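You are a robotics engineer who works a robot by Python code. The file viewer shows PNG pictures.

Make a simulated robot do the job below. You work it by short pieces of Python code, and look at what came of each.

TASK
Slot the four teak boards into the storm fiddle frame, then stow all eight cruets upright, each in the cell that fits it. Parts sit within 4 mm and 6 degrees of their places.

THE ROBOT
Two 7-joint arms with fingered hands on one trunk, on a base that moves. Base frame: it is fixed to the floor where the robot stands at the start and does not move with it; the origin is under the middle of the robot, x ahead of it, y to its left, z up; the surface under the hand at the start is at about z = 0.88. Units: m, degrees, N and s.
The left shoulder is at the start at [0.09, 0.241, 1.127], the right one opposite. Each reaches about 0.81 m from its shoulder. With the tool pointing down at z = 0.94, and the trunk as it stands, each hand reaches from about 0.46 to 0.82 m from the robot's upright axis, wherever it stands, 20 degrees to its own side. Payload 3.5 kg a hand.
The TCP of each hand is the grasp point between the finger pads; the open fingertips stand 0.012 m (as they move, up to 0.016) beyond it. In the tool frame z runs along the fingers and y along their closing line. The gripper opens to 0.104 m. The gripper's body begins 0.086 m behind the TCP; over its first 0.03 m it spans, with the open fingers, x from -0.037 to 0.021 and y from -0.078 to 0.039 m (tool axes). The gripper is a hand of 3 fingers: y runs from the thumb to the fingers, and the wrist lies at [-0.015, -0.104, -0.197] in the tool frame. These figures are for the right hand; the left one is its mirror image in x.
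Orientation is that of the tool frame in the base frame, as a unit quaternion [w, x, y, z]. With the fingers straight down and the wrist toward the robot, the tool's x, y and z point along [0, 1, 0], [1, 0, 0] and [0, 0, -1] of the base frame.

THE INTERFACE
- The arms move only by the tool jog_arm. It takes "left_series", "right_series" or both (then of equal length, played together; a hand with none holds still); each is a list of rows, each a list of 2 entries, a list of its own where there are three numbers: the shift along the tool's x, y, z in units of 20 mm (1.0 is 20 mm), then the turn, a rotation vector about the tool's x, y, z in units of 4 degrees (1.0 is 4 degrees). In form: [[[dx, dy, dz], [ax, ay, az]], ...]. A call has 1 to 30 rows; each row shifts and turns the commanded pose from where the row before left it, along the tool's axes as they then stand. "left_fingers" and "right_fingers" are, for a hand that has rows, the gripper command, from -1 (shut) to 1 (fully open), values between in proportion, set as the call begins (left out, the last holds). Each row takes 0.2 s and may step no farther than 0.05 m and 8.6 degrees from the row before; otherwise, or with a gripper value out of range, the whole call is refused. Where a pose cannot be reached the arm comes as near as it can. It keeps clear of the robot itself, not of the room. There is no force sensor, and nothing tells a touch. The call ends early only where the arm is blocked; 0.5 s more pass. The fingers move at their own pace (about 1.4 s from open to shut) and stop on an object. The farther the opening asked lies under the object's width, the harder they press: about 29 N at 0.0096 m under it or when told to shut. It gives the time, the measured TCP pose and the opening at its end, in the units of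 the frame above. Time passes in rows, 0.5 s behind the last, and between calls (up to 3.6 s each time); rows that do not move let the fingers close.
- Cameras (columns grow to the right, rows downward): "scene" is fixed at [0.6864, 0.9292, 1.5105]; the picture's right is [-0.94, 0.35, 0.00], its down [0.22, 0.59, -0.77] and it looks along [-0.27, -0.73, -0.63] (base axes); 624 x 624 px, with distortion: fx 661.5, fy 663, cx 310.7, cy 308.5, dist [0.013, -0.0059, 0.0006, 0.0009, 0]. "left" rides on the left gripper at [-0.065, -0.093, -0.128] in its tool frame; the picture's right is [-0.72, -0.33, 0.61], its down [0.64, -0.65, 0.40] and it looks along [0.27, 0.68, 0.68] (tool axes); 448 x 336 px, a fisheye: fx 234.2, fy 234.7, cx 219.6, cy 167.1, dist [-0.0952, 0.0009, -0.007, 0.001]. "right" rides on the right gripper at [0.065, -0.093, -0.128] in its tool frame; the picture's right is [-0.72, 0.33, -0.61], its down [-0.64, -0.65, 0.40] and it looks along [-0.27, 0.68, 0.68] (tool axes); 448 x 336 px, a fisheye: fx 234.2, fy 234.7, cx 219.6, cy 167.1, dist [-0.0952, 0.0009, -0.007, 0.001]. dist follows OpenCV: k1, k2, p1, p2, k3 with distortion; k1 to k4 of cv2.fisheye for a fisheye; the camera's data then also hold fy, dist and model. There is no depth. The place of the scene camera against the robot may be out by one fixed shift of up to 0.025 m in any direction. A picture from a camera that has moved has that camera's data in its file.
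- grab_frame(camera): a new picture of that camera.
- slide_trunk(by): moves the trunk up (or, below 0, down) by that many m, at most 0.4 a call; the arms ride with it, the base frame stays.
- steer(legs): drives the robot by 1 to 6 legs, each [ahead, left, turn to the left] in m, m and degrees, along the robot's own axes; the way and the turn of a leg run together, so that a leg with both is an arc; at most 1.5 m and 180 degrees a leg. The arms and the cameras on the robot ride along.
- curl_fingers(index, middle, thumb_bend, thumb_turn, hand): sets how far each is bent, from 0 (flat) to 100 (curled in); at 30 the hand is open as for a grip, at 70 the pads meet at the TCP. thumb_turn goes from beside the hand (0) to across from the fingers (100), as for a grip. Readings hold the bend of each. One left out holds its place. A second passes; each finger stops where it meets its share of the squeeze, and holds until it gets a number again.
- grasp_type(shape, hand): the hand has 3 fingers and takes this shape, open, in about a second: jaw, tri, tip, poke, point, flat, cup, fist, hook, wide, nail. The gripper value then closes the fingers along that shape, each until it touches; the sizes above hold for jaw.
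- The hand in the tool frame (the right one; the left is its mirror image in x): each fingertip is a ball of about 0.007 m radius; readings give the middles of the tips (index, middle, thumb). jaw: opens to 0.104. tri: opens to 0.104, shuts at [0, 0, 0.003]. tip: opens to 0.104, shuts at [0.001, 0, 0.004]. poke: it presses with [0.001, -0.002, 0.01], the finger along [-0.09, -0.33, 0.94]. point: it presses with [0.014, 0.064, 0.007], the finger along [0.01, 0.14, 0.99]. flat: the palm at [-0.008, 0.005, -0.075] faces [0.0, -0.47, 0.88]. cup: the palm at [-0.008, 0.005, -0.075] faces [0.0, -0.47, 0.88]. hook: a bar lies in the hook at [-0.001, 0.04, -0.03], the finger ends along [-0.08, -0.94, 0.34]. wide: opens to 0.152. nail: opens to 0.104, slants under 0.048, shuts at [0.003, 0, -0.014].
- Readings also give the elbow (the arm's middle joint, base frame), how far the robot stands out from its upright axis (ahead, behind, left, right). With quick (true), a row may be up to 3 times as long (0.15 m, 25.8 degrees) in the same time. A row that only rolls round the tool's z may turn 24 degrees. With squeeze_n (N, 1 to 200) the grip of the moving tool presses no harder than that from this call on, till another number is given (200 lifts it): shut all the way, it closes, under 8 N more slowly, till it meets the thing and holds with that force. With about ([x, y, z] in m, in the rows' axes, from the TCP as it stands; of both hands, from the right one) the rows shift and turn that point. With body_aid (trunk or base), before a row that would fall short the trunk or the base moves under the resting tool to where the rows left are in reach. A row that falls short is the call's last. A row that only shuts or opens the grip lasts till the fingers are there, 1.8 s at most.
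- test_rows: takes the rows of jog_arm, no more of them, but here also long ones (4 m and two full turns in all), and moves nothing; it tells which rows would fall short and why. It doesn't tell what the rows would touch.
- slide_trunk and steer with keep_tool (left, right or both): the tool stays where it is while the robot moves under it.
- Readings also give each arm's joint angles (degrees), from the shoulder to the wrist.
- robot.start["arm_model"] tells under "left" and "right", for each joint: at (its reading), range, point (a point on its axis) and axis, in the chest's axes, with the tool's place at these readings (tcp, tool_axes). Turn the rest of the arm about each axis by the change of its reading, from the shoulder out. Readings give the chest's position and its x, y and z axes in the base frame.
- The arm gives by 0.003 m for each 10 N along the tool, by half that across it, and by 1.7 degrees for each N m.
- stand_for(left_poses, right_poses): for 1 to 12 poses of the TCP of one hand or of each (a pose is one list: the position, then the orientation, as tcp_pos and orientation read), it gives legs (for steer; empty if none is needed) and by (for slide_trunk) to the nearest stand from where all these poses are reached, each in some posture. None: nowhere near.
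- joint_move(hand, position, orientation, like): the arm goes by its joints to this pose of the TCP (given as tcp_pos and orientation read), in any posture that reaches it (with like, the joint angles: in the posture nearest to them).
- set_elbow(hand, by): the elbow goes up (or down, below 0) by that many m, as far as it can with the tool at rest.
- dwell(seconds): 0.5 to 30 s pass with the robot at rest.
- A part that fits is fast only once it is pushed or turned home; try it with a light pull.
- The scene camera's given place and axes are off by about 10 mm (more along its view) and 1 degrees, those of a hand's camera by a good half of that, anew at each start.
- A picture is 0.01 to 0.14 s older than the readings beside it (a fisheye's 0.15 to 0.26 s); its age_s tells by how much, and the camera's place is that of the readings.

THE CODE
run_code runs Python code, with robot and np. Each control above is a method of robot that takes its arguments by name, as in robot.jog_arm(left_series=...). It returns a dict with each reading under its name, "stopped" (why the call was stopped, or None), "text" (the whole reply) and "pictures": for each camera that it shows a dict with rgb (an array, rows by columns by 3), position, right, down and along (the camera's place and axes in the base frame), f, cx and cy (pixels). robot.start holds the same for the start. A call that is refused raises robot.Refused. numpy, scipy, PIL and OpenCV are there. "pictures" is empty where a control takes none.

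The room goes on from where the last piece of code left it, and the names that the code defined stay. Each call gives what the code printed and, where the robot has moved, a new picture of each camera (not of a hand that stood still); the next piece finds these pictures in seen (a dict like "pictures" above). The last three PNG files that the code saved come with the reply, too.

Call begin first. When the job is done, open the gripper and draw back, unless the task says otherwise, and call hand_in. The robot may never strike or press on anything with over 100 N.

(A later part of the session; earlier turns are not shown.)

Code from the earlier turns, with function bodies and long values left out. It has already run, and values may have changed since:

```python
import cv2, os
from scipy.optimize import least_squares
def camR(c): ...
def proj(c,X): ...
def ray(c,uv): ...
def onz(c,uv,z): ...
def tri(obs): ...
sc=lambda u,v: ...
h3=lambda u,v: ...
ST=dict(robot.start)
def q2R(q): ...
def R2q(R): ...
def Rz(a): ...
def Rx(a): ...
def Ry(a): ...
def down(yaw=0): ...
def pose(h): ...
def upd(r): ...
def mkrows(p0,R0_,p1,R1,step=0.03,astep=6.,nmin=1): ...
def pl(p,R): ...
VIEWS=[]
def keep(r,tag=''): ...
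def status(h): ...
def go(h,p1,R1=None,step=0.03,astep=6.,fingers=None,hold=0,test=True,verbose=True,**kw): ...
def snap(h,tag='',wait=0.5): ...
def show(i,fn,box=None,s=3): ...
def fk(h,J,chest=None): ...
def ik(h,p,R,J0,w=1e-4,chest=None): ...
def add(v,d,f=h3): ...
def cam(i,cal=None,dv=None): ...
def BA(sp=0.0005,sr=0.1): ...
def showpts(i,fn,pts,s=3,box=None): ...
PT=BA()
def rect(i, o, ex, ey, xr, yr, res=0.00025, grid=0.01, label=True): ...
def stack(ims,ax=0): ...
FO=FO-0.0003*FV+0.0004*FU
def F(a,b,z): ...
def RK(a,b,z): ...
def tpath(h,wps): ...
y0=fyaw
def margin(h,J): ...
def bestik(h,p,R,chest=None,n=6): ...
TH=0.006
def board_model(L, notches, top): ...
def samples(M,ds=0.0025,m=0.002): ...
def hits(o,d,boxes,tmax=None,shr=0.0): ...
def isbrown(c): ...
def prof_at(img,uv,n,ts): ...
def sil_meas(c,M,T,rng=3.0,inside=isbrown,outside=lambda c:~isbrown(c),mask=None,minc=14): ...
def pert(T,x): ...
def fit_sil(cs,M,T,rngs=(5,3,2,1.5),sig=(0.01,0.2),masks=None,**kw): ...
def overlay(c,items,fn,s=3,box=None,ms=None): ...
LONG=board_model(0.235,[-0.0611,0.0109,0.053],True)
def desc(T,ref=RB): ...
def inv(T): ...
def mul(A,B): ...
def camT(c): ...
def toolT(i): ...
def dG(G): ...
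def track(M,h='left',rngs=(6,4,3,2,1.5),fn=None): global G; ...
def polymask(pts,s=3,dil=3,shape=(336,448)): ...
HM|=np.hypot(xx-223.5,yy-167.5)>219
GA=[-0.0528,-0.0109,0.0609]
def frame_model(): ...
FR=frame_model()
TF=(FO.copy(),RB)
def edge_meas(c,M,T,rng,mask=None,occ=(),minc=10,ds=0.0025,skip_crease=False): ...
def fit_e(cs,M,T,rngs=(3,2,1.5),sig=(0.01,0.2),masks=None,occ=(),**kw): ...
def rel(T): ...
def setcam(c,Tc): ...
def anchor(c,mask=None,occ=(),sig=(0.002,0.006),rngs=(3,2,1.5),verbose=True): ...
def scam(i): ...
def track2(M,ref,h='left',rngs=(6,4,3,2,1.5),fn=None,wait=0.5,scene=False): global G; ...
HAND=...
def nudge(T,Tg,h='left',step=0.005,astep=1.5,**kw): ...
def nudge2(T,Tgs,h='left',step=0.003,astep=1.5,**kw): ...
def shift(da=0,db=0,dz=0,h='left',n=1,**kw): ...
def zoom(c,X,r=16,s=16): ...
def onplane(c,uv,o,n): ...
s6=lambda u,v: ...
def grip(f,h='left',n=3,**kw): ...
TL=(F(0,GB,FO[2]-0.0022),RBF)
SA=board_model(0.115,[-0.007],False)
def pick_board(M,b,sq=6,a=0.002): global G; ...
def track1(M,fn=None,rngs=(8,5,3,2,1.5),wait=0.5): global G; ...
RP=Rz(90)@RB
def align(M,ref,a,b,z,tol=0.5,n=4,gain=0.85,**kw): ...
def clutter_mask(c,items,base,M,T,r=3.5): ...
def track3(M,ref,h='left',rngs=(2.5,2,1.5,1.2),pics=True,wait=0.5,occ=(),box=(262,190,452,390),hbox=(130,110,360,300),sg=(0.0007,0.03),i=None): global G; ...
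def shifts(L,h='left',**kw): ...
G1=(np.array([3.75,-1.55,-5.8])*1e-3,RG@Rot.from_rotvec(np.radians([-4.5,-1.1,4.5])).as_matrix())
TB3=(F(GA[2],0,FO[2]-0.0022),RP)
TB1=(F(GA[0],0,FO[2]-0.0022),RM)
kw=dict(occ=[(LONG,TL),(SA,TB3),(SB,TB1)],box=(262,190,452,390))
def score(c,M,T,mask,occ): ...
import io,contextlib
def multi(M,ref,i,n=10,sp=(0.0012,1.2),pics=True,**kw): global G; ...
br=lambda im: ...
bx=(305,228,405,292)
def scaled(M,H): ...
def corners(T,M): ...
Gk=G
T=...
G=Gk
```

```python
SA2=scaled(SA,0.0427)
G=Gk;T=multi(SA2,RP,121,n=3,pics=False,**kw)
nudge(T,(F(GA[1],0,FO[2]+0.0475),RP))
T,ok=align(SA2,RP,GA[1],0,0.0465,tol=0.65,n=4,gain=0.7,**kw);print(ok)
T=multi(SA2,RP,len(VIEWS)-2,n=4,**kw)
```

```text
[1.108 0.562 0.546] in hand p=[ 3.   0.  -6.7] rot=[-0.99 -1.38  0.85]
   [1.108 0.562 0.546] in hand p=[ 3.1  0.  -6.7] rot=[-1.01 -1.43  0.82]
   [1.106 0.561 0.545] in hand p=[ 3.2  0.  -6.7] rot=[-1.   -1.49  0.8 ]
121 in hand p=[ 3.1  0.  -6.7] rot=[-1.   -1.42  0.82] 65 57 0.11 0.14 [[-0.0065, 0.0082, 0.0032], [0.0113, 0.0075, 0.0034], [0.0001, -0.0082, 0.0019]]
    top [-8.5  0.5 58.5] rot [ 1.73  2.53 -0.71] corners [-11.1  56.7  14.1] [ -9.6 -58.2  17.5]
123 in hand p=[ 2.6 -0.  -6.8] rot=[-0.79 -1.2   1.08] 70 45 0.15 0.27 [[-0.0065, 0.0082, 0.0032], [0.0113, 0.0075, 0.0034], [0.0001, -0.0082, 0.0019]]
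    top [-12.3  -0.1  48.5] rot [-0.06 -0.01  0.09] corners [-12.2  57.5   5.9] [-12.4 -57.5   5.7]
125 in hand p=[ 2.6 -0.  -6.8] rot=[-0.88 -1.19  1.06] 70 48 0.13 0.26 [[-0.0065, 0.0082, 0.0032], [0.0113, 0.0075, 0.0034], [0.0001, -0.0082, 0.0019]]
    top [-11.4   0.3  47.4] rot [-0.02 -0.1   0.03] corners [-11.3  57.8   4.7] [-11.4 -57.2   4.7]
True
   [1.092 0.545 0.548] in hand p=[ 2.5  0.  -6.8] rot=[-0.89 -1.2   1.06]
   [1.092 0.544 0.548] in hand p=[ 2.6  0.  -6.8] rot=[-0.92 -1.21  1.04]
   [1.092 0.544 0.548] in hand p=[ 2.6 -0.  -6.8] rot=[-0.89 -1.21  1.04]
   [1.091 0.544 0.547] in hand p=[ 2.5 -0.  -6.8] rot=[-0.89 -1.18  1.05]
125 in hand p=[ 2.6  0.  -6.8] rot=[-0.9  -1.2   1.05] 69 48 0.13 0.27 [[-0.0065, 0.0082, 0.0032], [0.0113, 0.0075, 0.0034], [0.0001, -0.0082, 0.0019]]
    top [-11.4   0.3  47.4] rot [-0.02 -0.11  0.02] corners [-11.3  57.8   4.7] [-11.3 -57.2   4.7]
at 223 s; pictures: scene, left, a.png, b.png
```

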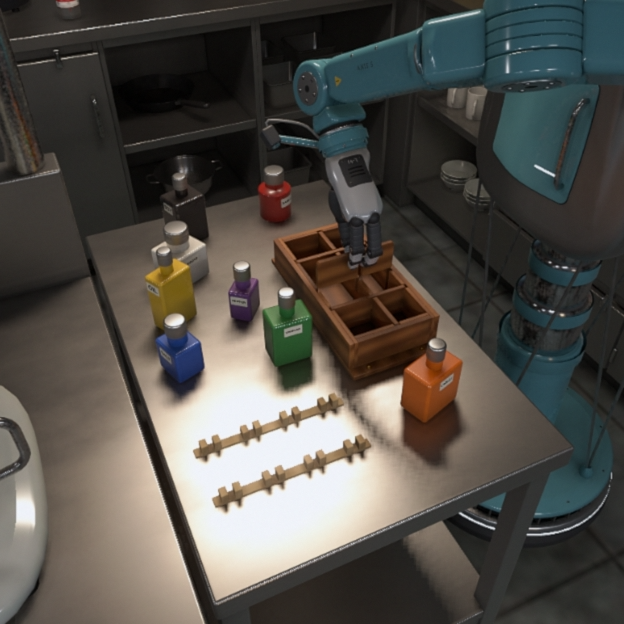

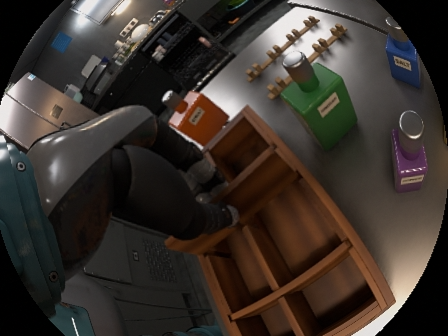

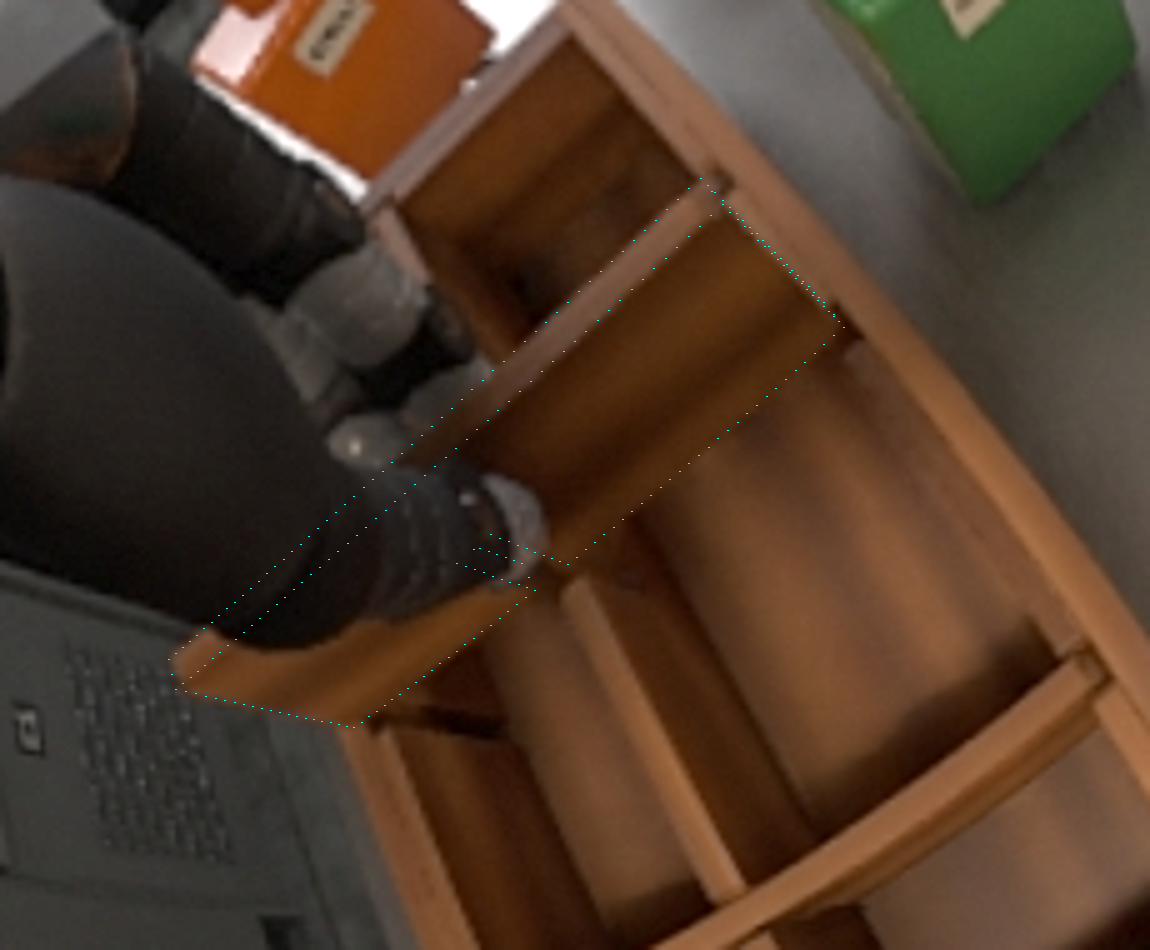

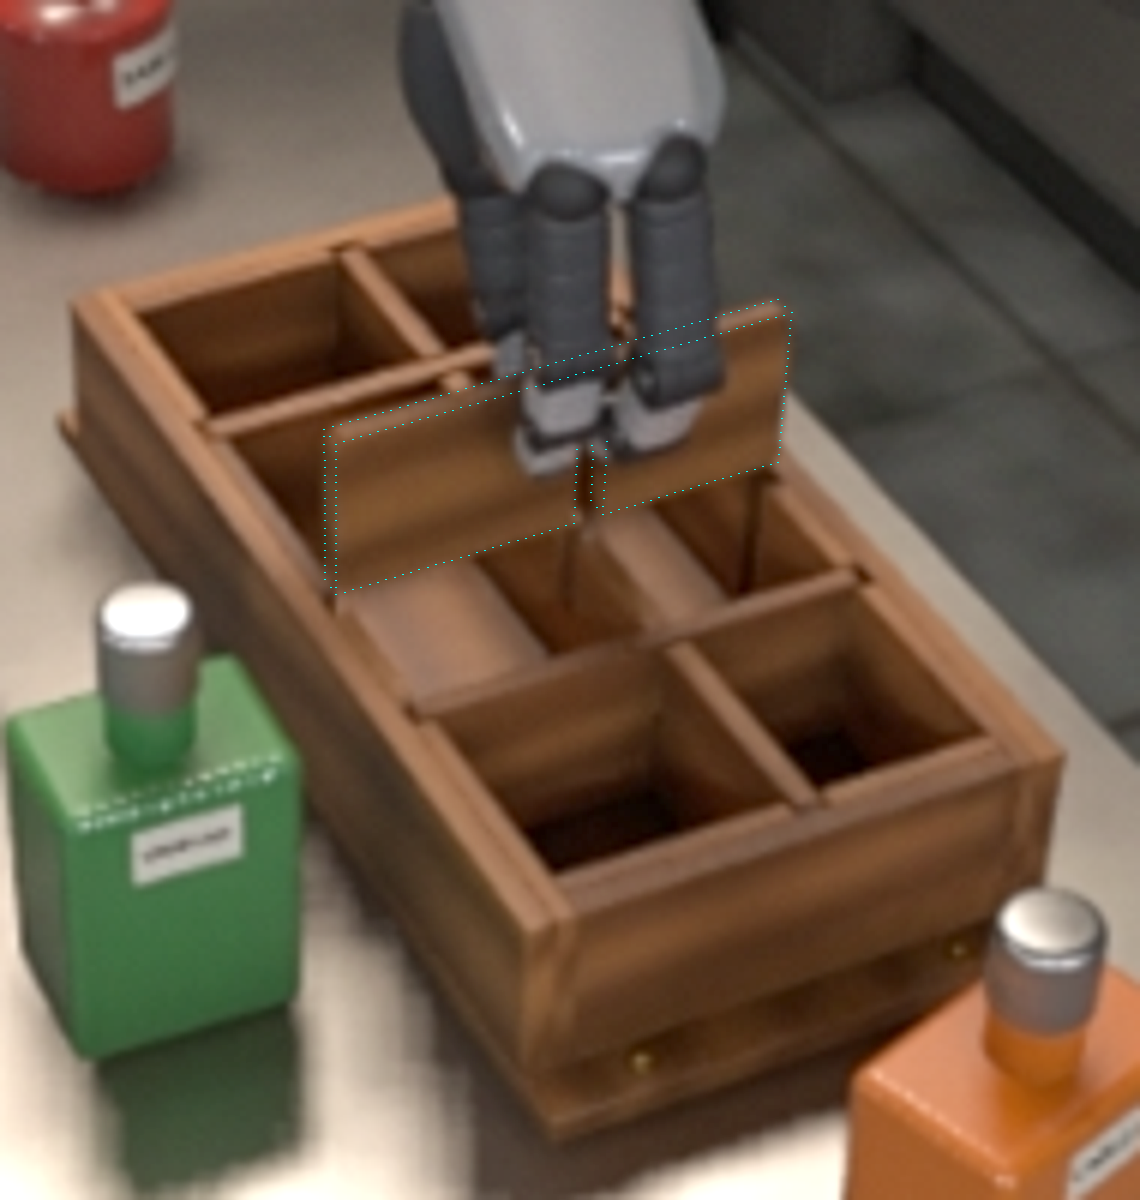

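```python
shifts([(0.3,-0.2,-2,2),(0,0,-8,4)])
T=track3(SA2,RP,rngs=(3,2,1.5,1.2),sg=(0.001,0.05),**kw)
```

```text
127 in hand p=[ 2.5 -0.2 -6.9] rot=[-0.47 -1.07  1.31] 47 43 0.11 0.17 [[-0.0065, 0.0082, 0.0032], [0.0113, 0.0075, 0.0034], [0.0001, -0.0082, 0.0019]]
    top [-10.8  -0.9  37.6] rot [-0.02  0.19  0.37] corners [-10.6  56.6  -5.1] [-11.3 -58.4  -5.2]
at 225 s; pictures: scene, left, a.png, b.png
```

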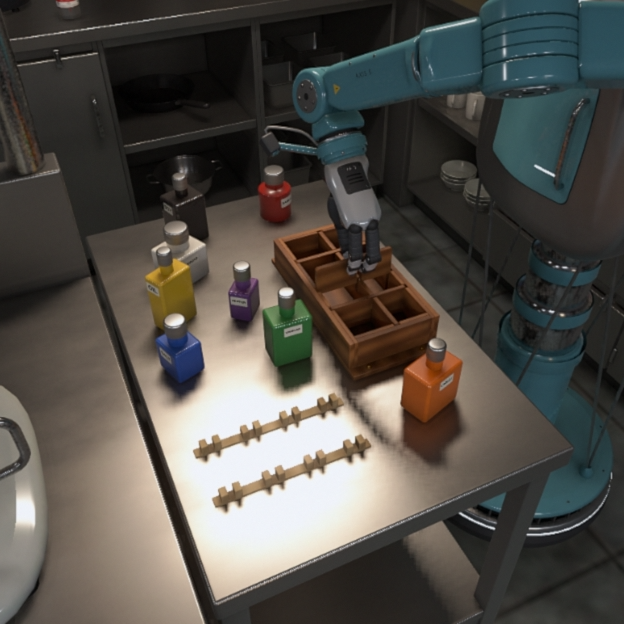

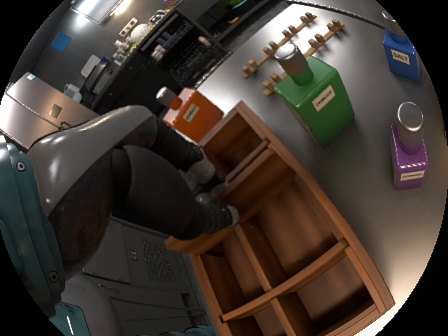

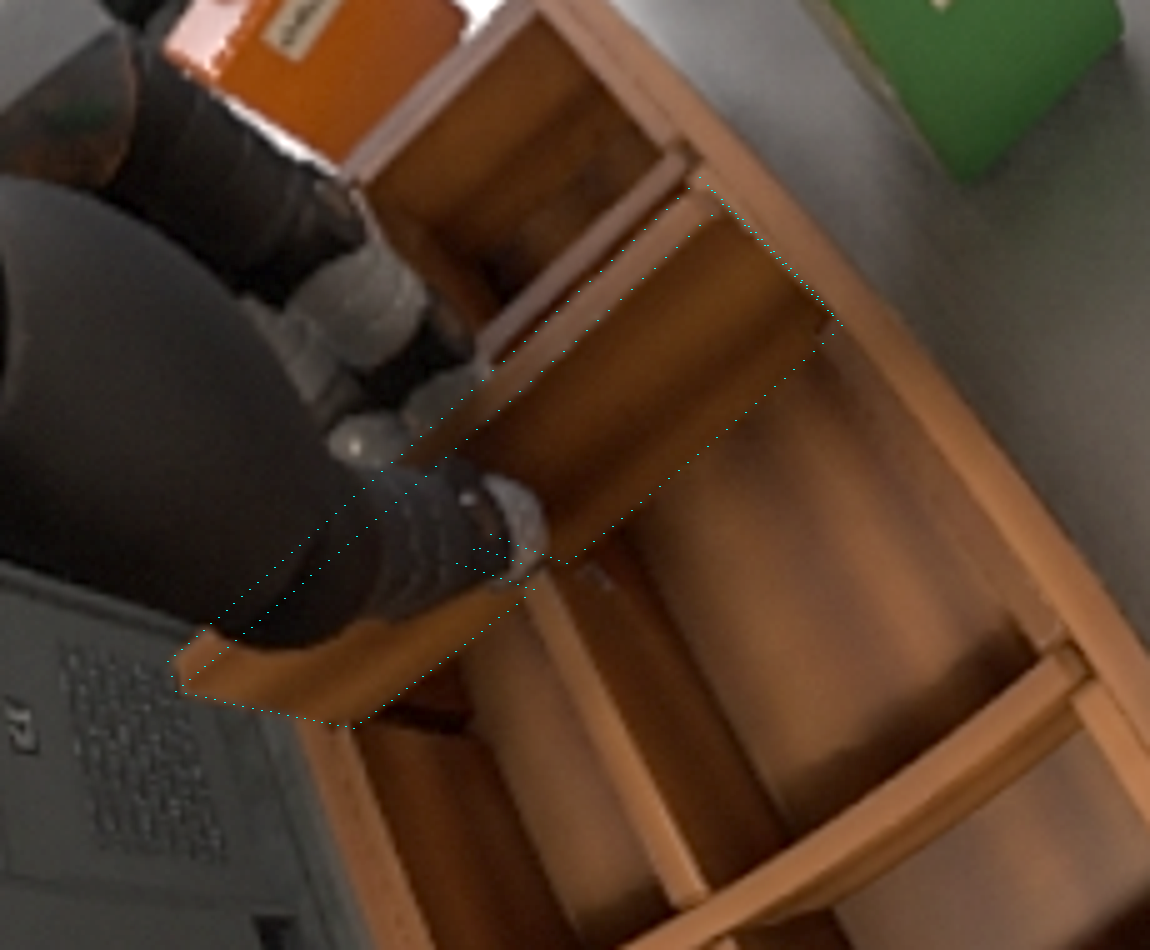

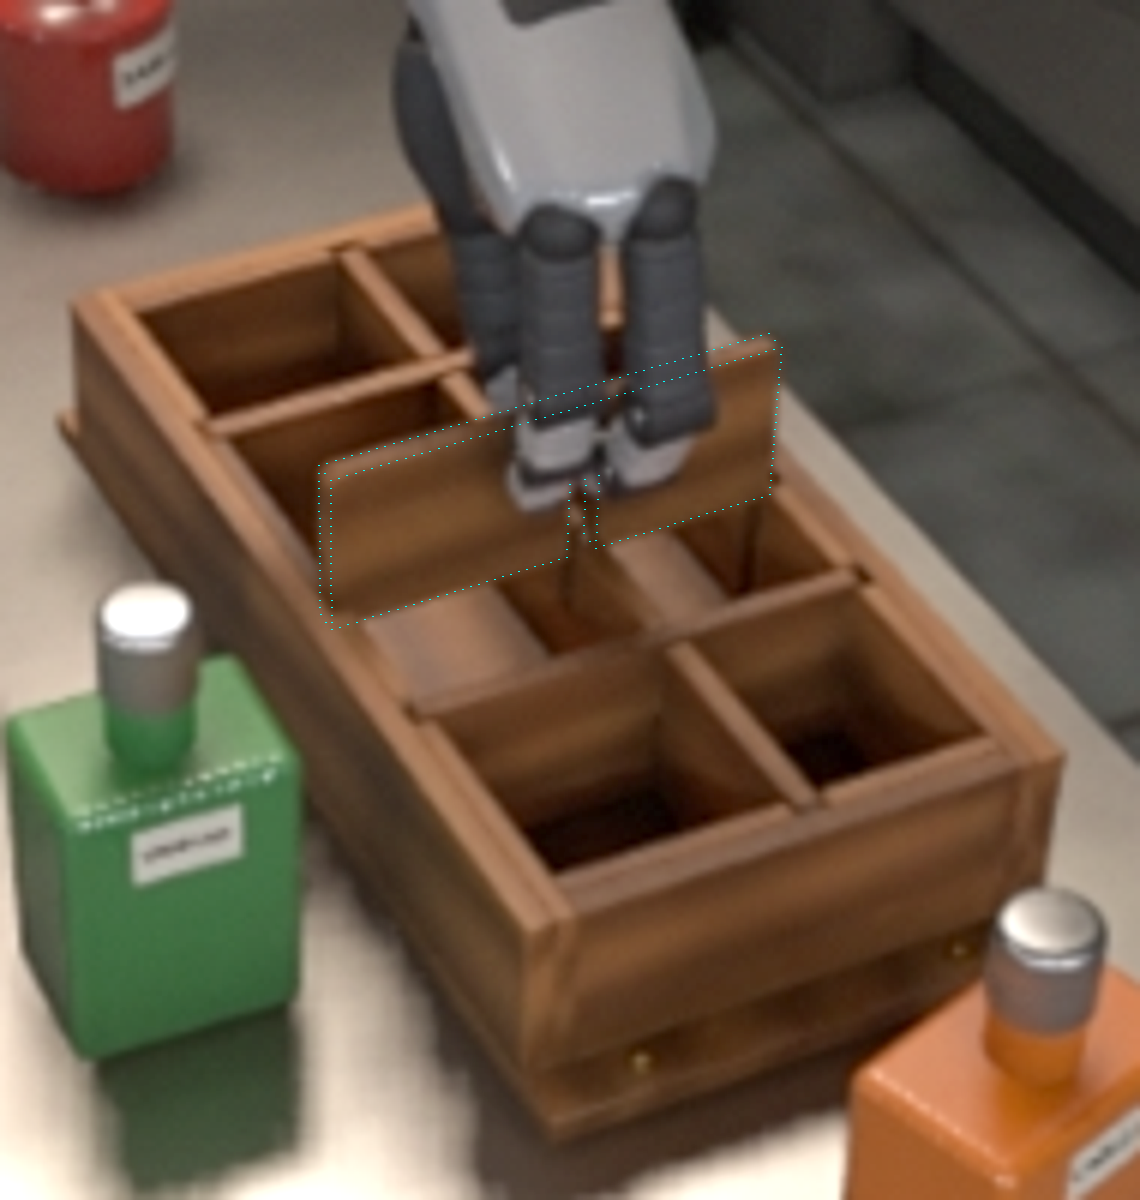

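```python
shifts([(0,0.4,-15,7)])
T=track3(SA2,RP,rngs=(3,2,1.5,1.2),sg=(0.001,0.05),pics=False,**kw)
assert max(c[2] for c in corners(T,SA2))<-16
grip(-0.6)
shifts([(0,0,20,3),(0,0,60,3)])
i=snap('left');show(i,'a.png');j=snap('scene');show(j,'b.png',(262,190,452,390),6);print(i,j)
```

```text
129 in hand p=[ 2.4 -0.3 -7. ] rot=[-0.38 -1.5   1.29] 49 34 0.1 0.09 [[-0.0065, 0.0082, 0.0032], [0.0113, 0.0075, 0.0034], [0.0001, -0.0082, 0.0019]]
    top [-10.8   0.2  22.5] rot [0.48 0.4  0.28] corners [-10.8  57.4 -20.7] [-11.3 -57.6 -19.7]
0.0193 [[-0.0063, 0.0168, 0.0035], [0.0108, 0.0184, 0.0043], [0.0004, -0.0175, 0.0027]] [62.0, 61.0, 63.0, 100.0]
131 132
at 232 s; pictures: scene, left, a.png, b.png
```

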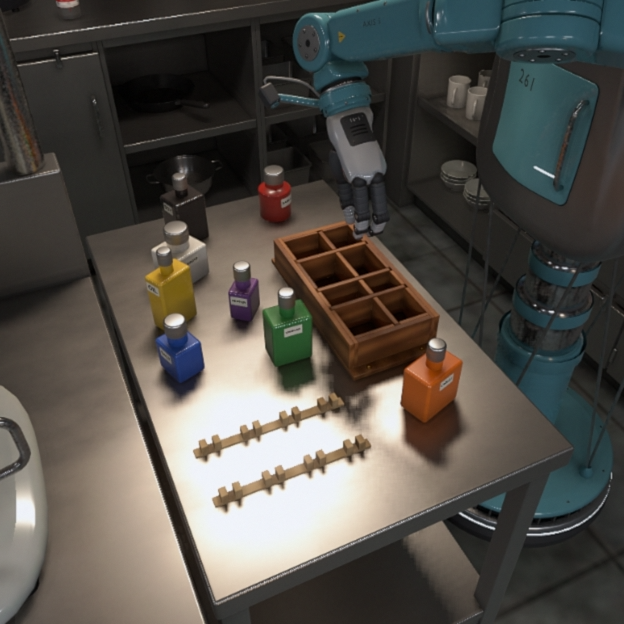

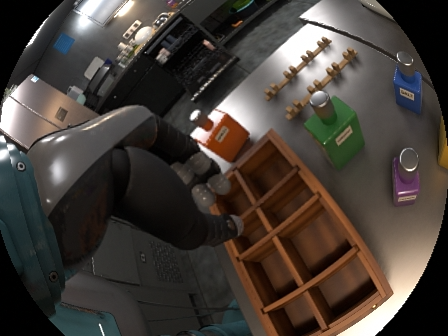

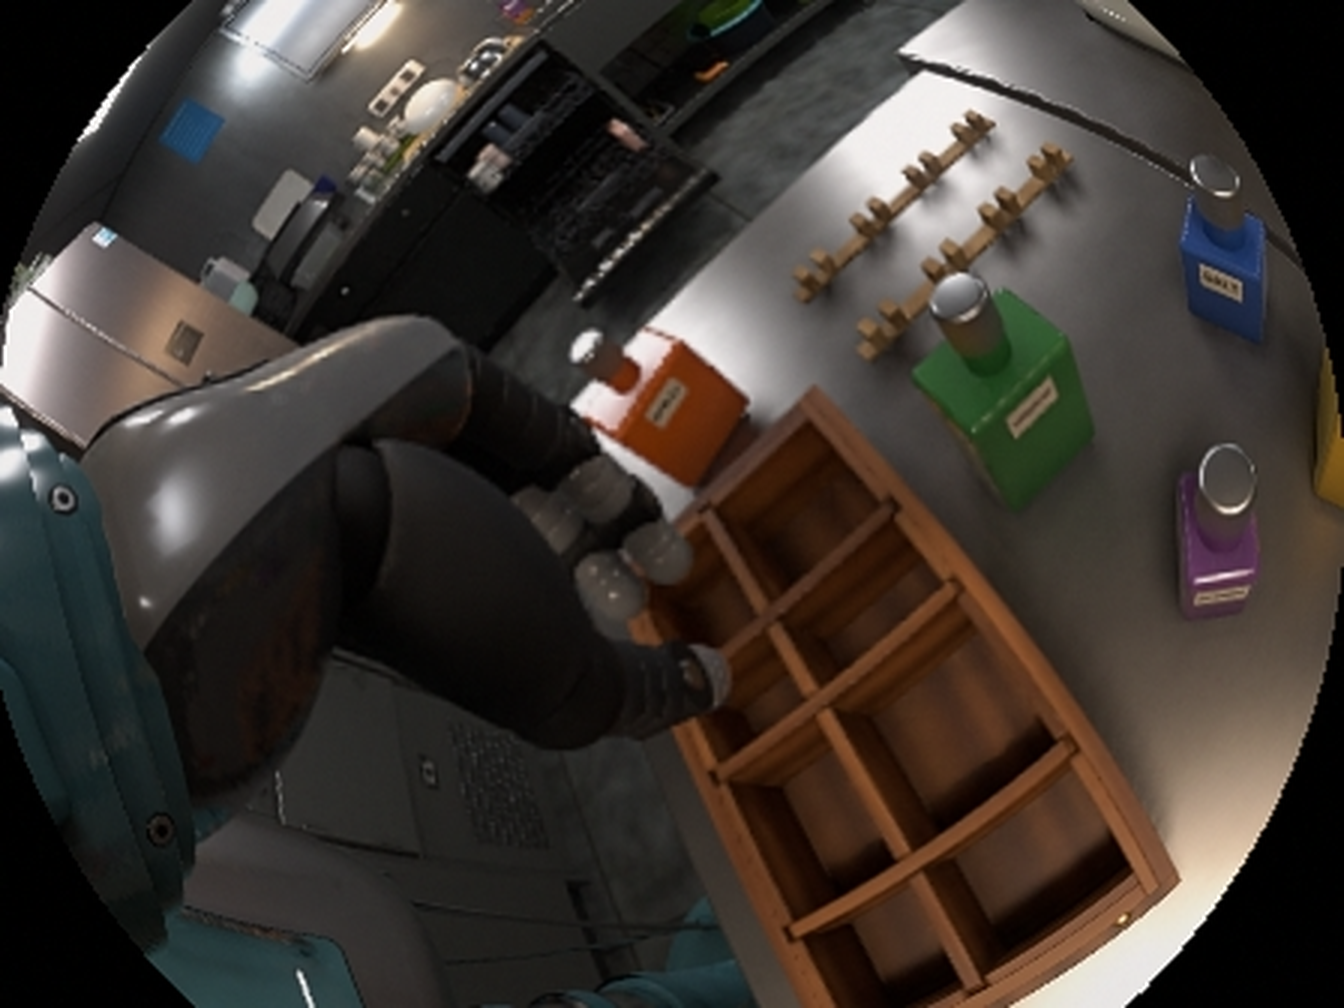

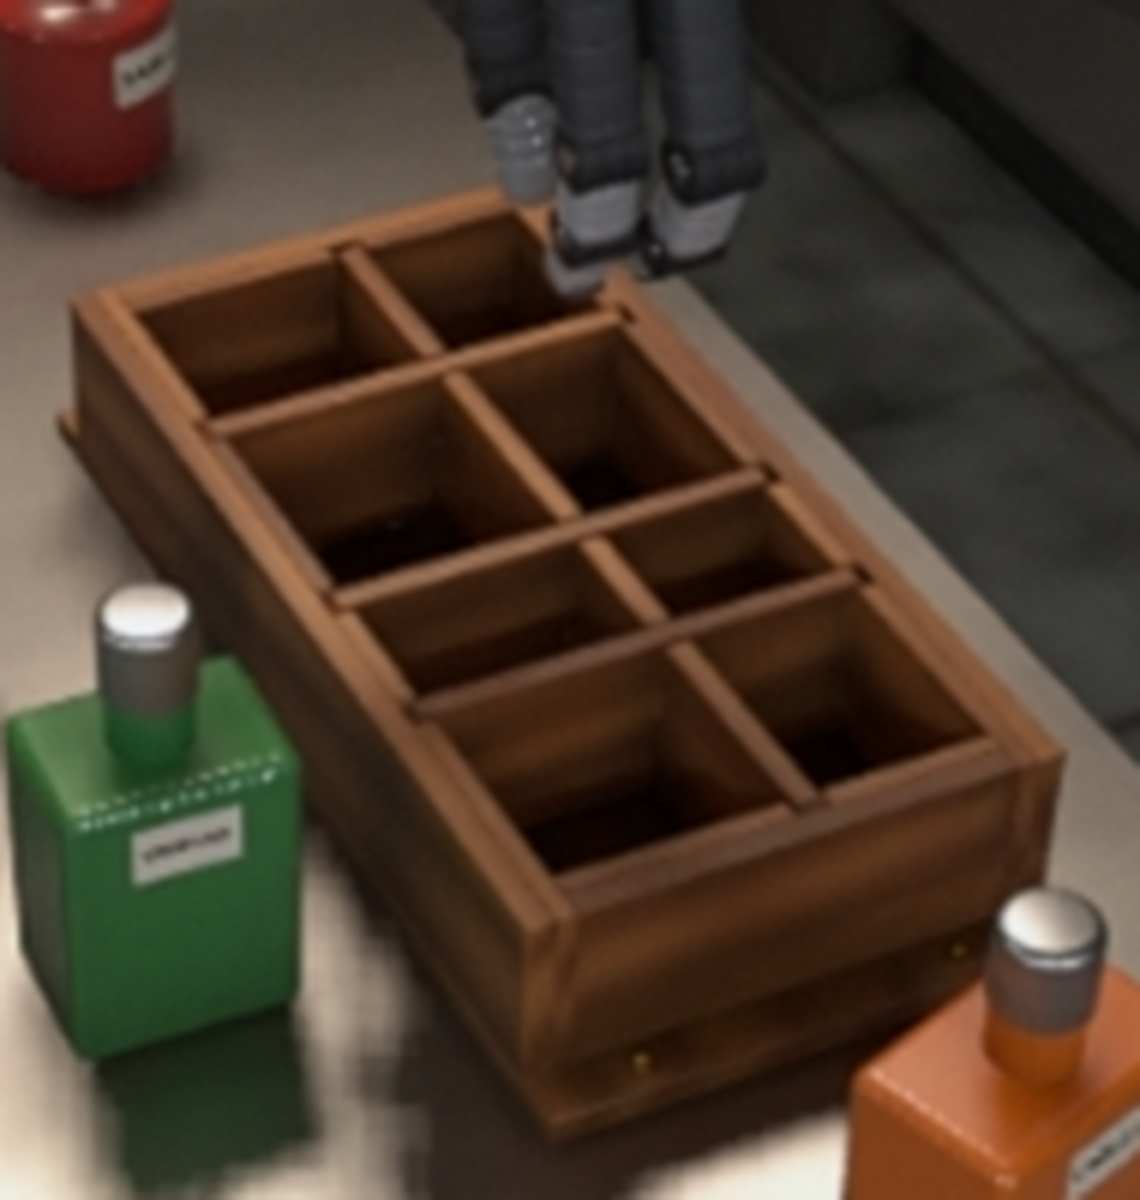

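```python
def topmodel(L):
    v=lambda *a:np.array(a,float);return dict(E=[(v(-L/2+.008,y,0),v(L/2-.008,y,0)) for y in(-TH/2,TH/2)],boxes=[],L=L)
cA,_=anchor(cam(131),HM,sig=(0.0004,0.001));cB=scam(132)
for nm,T0_ in (('slot1',TB1),('slot2',(F(GA[1],0,FO[2]-0.0022),RP)),('slot3',TB3)):
    T,info,ms=fit_e([cA,cB],topmodel(0.115),T0_,masks=[HM,None],rngs=(2,1.5,1.2),sig=(0.003,0.01));print(nm,rel(T).round(1),info['med'])
def boxmodel(w,d,h):
    v=lambda *a:np.array(a,float);E=[];c=[(-w/2,-d/2),(w/2,-d/2),(w/2,d/2),(-w/2,d/2)]
    for k in range(4):
        a,b=c[k],c[(k+1)%4]
        E+=[(v(*a,0),v(*b,0)),(v(*a,h),v(*b,h)),(v(*a,0),v(*a,h))]
    return dict(E=E,boxes=[(v(-w/2,-d/2,0),v(w/2,d/2,h))])
S=cam(0)
def initbox(name,pl_,pf,pr_,bot):
    zb=0.880;B=onz(S,sc(*bot[1]),zb)
    top={'l':pl_,'f':pf,'r':pr_}[bot[0]]
    zs=np.linspace(0.9,1.0,201);z=zs[np.argmin([np.linalg.norm(onz(S,sc(*top),z)[:2]-B[:2]) for z in zs])]
    a,b,c=[onz(S,sc(*q),z) for q in(pl_,pf,pr_)]
    e1,e2=c-b,a-b;ctr=(a+c)/2
    print(name,'ctr',ctr[:2],'cap',PT[name][:2],'h',round(z-zb,3),'fr',round(np.linalg.norm(e1),4),np.degrees(np.arctan2(e1[1],e1[0])).round(1),'fl',round(np.linalg.norm(e2),4),np.degrees(np.arctan2(e2[1],e2[0])).round(1))
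    return [PT[name][0],PT[name][1],np.degrees(np.arctan2(e1[1],e1[0])),np.linalg.norm(e1),np.linalg.norm(e2),z-zb]
BI={}
BI['orange']=initbox('orange',(822,688),(893,757),(998,664),('f',(885,848)))
BI['green']=initbox('green',(398,508),(432,570),(547,530),('f',(442,678)))
BI['purple']=initbox('purple',(296,455),(362,468),(387,418),('f',(362,545)))
BI['blue']=initbox('blue',(78,598),(140,660),(215,605),('f',(148,725)))
BI['yellow']=initbox('yellow',(46,407),(92,440),(180,378),('r',(198,533)))
BI['white']=initbox('white',(65,330),(115,372),(230,315),('r',(236,395)))
BI['black']=initbox('black',(93,170),(137,205),(222,168),('r',(235,290)))
```

```text
frame seen at [0.4 0.  0.6] [-0.51  0.4  -0.02] 382 0.1
slot1 [-53.    0.   -0.1] 0.08
slot2 [-10.9   0.   -0. ] 0.06
slot3 [60.7  0.   0.1] 0.05
orange ctr [0.3538 0.4694] cap [0.3593 0.4769] h 0.053 fr 0.0696 -155.3 fl 0.0432 -78.3
green ctr [0.4899 0.3293] cap [0.4919 0.334 ] h 0.064 fr 0.0539 -173.3 fl 0.0425 -88.3
purple ctr [0.5208 0.2342] cap [0.5214 0.233 ] h 0.046 fr 0.0376 -125.0 fl 0.0322 -37.7
blue ctr [0.6283 0.3023] cap [0.6299 0.3096] h 0.038 fr 0.0424 -150.3 fl 0.0491 -69.9
yellow ctr [0.6186 0.2231] cap [0.6186 0.2143] h 0.091 fr 0.0537 -146.8 fl 0.033 -64.5
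white ctr [0.5859 0.1175] cap [0.5866 0.1185] h 0.049 fr 0.0681 -157.5 fl 0.0456 -69.5
black ctr [0.5565 0.0231] cap [0.5559 0.0214] h 0.077 fr 0.0529 -158.3 fl 0.044 -71.0
at 232 s; pictures: none, as the robot has not moved
```

```python
HMO=HM|polymask([(480,350),(560,385),(640,445),(645,480),(600,520),(650,700),(740,740),(805,810),(800,865),(740,865),(660,835),(510,745),(340,630)])
HMO|=polymask([(560,480),(700,520),(690,600),(600,630)])
ZT=0.880
def hsv(c):
    c=np.asarray(c,np.float32);sh=c.shape;o=cv2.cvtColor((c/255).reshape(1,-1,3),cv2.COLOR_RGB2HSV).reshape(sh);return o
def colf(name):
    rg=dict(orange=(10,32,.72,.3),green=(85,150,.35,.1),purple=(265,330,.3,.1),blue=(205,240,.45,.1),yellow=(36,58,.6,.2),red=(345,372,.6,.15))
    if name in rg:
        lo,hi,s,v=rg[name]
        def f(c):
            o=hsv(c);h=o[...,0];return (((h>=lo)&(h<=hi))|((h+360>=lo)&(h+360<=hi)))&(o[...,1]>s)&(o[...,2]>v)
        return f
def fitbottle(name,x0,views,rngs=(5,3,2,1.5)):
    x=np.r_[x0,ZT].astype(float);cs=[cam(v) for v in views];f_=colf(name)
    for rg in rngs:
        M=boxmodel(*x[3:6]);T=(np.array([x[0],x[1],x[6]]),Rz(x[2]));ms=[]
        for c in cs:
            mk=None if c['name']=='scene' else HMO
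            m=sil_meas(c,M,T,rg,inside=f_,outside=lambda q:~f_(q),mask=mk) if f_ else edge_meas(c,M,T,rg,mk,minc=8)
            if m: ms.append((c,m[0]/x[3:6],m[1],m[2]))
        def f(y):
            return np.concatenate([np.sum((proj(c,np.array([y[0],y[1],y[6]])+(u*y[3:6])@Rz(y[2]).T)-uv)*n,1)/0.4 for c,u,uv,n in ms]+[[(y[6]-ZT)/0.0005]])
        s=least_squares(f,x,loss='cauchy',f_scale=max(1,rg/1.5),x_scale=[1e-3,1e-3,1,1e-3,1e-3,1e-3,1e-3]);x=s.x
    print(name,'xy',x[:2],'cap',PT[name][:2],'yaw',x[2].round(1),'wdh',(x[3:6]*1000).round(1),'z0',x[6].round(4),len(s.fun),(np.median(np.abs(s.fun))*.4).round(2))
    return x
BI['orange'][2:]=[-160,0.06,0.039,0.062];BI['blue'][2:]=[-155,0.04,0.044,0.045];BI['yellow'][2:]=[-150,0.052,0.03,0.082];BI['white'][2:]=[-157,0.06,0.052,0.05];BI['green'][2:]=[-175,0.052,0.038,0.067]
BX={}
for k in BI:
    BX[k]=fitbottle(k,BI[k],[0,2,3,4,5,6,7,8,9,10,11,12,60,68,131])
def BT(k): x=BX[k];return boxmodel(*x[3:6]),(np.array([x[0],x[1],x[6]]),Rz(x[2]))
it=[(*BT(k),(0,255,255)) for k in BX]
overlay(cam(11),it,'a.png',4,(140,0,380,336));overlay(cam(0),it,'b.png',4,(140,150,470,430))
```

```text
orange xy [0.3589 0.4774] cap [0.3593 0.4769] yaw -157.6 wdh [60.6 39.  62.6] z0 0.8797 698 0.37
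green xy [0.4916 0.3336] cap [0.4919 0.334 ] yaw -179.3 wdh [53.1 39.2 68.7] z0 0.88 938 0.39
purple xy [0.5218 0.2323] cap [0.5214 0.233 ] yaw -126.0 wdh [38.4 31.1 46.9] z0 0.879 539 0.35
blue xy [0.6304 0.3095] cap [0.6299 0.3096] yaw -157.6 wdh [39.  44.8 46. ] z0 0.8795 659 0.27
yellow xy [0.6191 0.2134] cap [0.6186 0.2143] yaw -150.3 wdh [52.9 31.1 84. ] z0 0.8805 1128 0.29
white xy [0.5876 0.1172] cap [0.5866 0.1185] yaw -149.8 wdh [62.  53.9 50.2] z0 0.8809 1634 0.26
black xy [0.5567 0.0199] cap [0.5559 0.0214] yaw -155.2 wdh [52.5 46.9 77.7] z0 0.8795 1537 0.37
at 232 s; pictures: a.png, b.png
```

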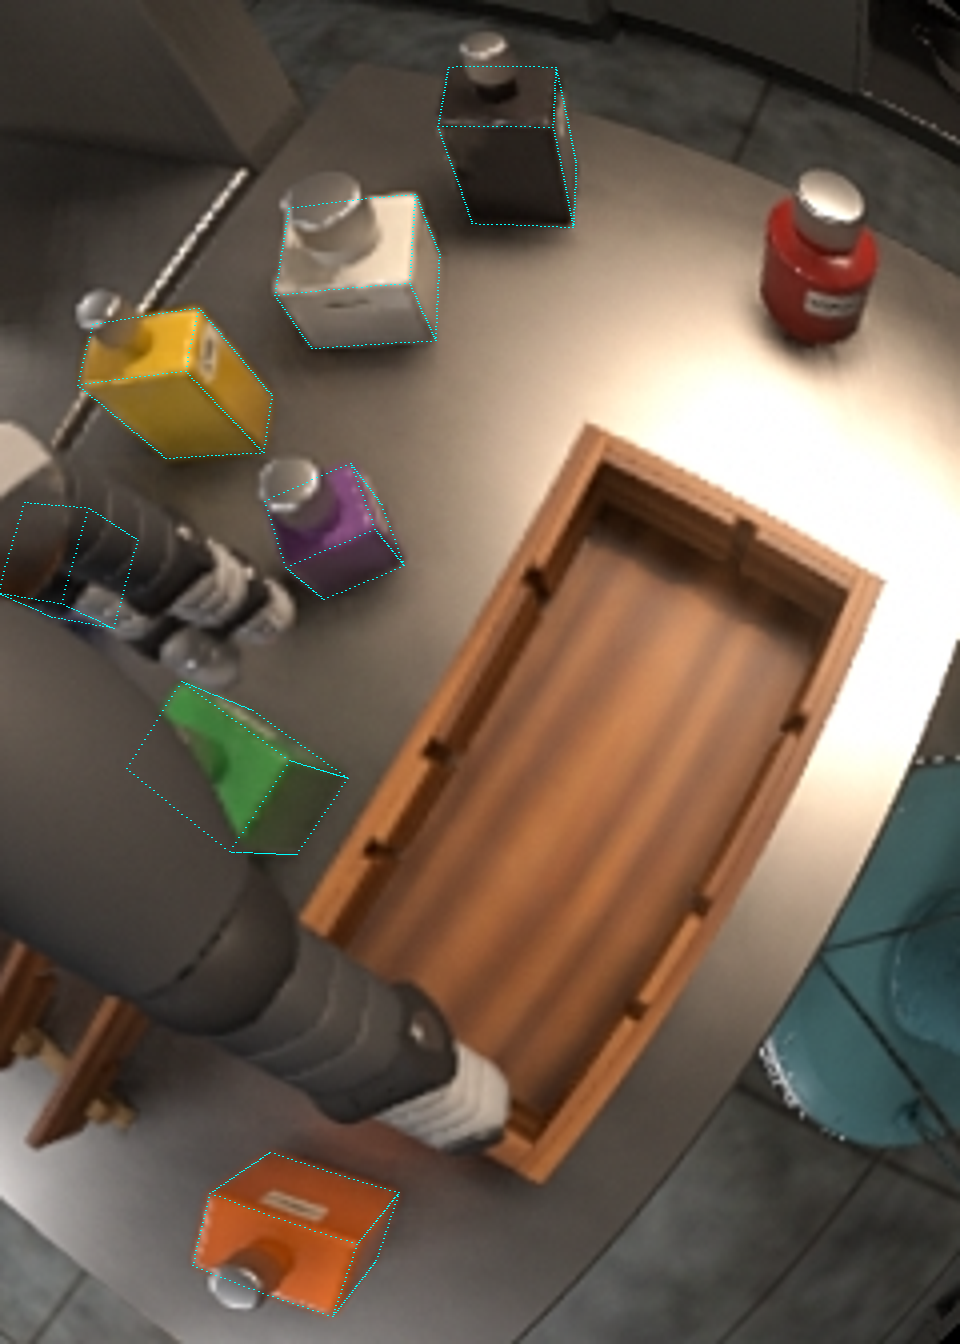

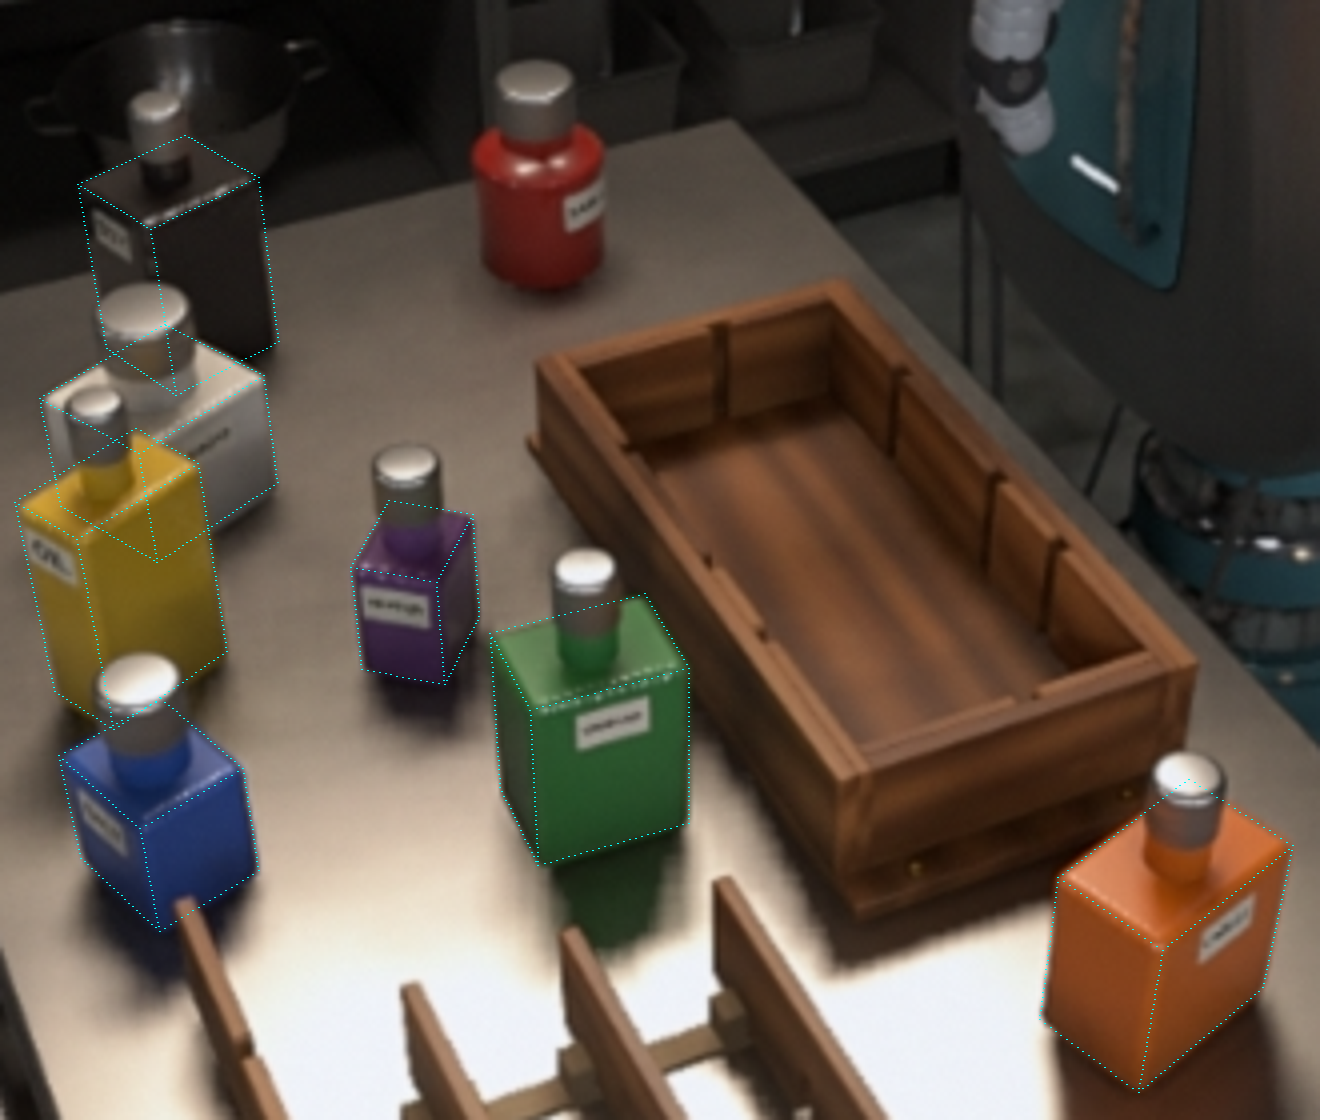

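```python
p,R=pose('left')
go('left',[p[0],p[1],1.09],R)
go('left',[0.42,0.30,1.09],down(y0+20),astep=7)
r=upd(robot.grasp_type(shape='tri',hand='left'));print(ST['left_fingertips'],ST['left_grip_width'],ST['left_bend'])
for f in (0,-0.3,-0.6): grip(f,n=5)
i=snap('left');show(i,'a.png')
r=upd(robot.grasp_type(shape='jaw',hand='left'))
for f in (0,-0.3): grip(f,n=5)
# finger chain from the earlier scene picture (36 mm opening)
Tt=toolT(13);s4=lambda u,v:(140+(u+.5)/4-.5,300+(v+.5)/4-.5)
for nm,uv,xo in [('mcp',(130,335),.018),('pip',(95,520),.018),('dip',(155,570),.018),('tip',(213,552),.011),('tmcp',(405,290),.005),('tip_ip',(413,420),.007),('ttip',(389,458),0)]:
    X=onplane(scam(14),s4(*uv),Tt[0]+Tt[1][:,0]*xo,Tt[1][:,0]);print(nm,(Tt[1].T@(X-Tt[0])*1000).round(0))
# cap sizes
S=scam(0)
for k,(u0,u1) in dict(red=(498,575),black=(128,188),white=(98,192),yellow=(68,128),purple=(373,442),blue=(97,183),green=(552,620),orange=(1150,1226)).items():
    print(k,round((u1-u0)/4/661.5*((PT[k]-S['position'])@S['along'])*1000,1))
print('red body',round((605-472)/4/661.5*((PT['red']-[0,0,.04]-S['position'])@S['along'])*1000,1))
print('divider',onz(S,(88,275),0.88),onz(S,(0,298),0.88))
```

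```text
left p=[0.3766 0.2814 1.0923] rv=[ 2.5  0.5 92.9] w=0.0193 J=[123.4, 3.0, -118.0, 77.5, 109.3, -108.8, 154.5] el=[0.2241, 0.4006, 1.3526] err mm [2.8 1.5 2.3] deg [0. 0. 0.]
left p=[0.4197 0.2974 1.0883] rv=[ 0.2  0.3 23.9] w=0.0195 J=[127.2, 24.4, -117.3, 105.5, 77.1, -77.5, 104.5] el=[0.2045, 0.5138, 1.3626] err mm [-0.3 -2.6 -1.7] deg [0.1 0.4 0.1]
[[-0.0098, 0.0574, 0.0031], [0.0092, 0.058, 0.0037], [-0.0003, -0.0583, 0.0011]] 0.0939 [32.0, 31.0, 35.0, 98.0]
0.0526 [[-0.0091, 0.0325, 0.0048], [0.0092, 0.0333, 0.0035], [0.0, -0.0337, 0.0023]] [50.0, 50.0, 50.0, 100.0]
0.0363 [[-0.0086, 0.0246, 0.0043], [0.009, 0.0263, 0.0033], [-0.0005, -0.0262, 0.0033]] [56.0, 56.0, 56.0, 100.0]
0.0197 [[-0.0077, 0.0175, 0.0044], [0.0088, 0.0173, 0.0039], [0.0001, -0.0184, 0.0026]] [62.0, 61.0, 63.0, 100.0]
0.0514 [[-0.0062, 0.0339, 0.0043], [0.0107, 0.0324, 0.0038], [0.0003, -0.0337, 0.0022]] [49.0, 50.0, 50.0, 100.0]
0.0364 [[-0.0065, 0.0251, 0.0043], [0.0108, 0.0247, 0.0042], [0.0001, -0.026, 0.0024]] [56.0, 56.0, 56.0, 100.0]
mcp [ 18.  34. -87.]
pip [ 18.  51. -30.]
dip [18. 40. -5.]
tip [11. 25.  5.]
tmcp [  5. -34. -58.]
tip_ip [  7. -31. -14.]
ttip [  0. -26.   6.]
red 31.7
black 23.1
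white 34.0
yellow 19.5
purple 23.4
blue 26.5
green 21.0
orange 21.7
red body 56.1
divider [0.7231 0.0645 0.88  ] [0.8506 0.0729 0.88  ]
at 248 s; pictures: scene, left, a.png
```

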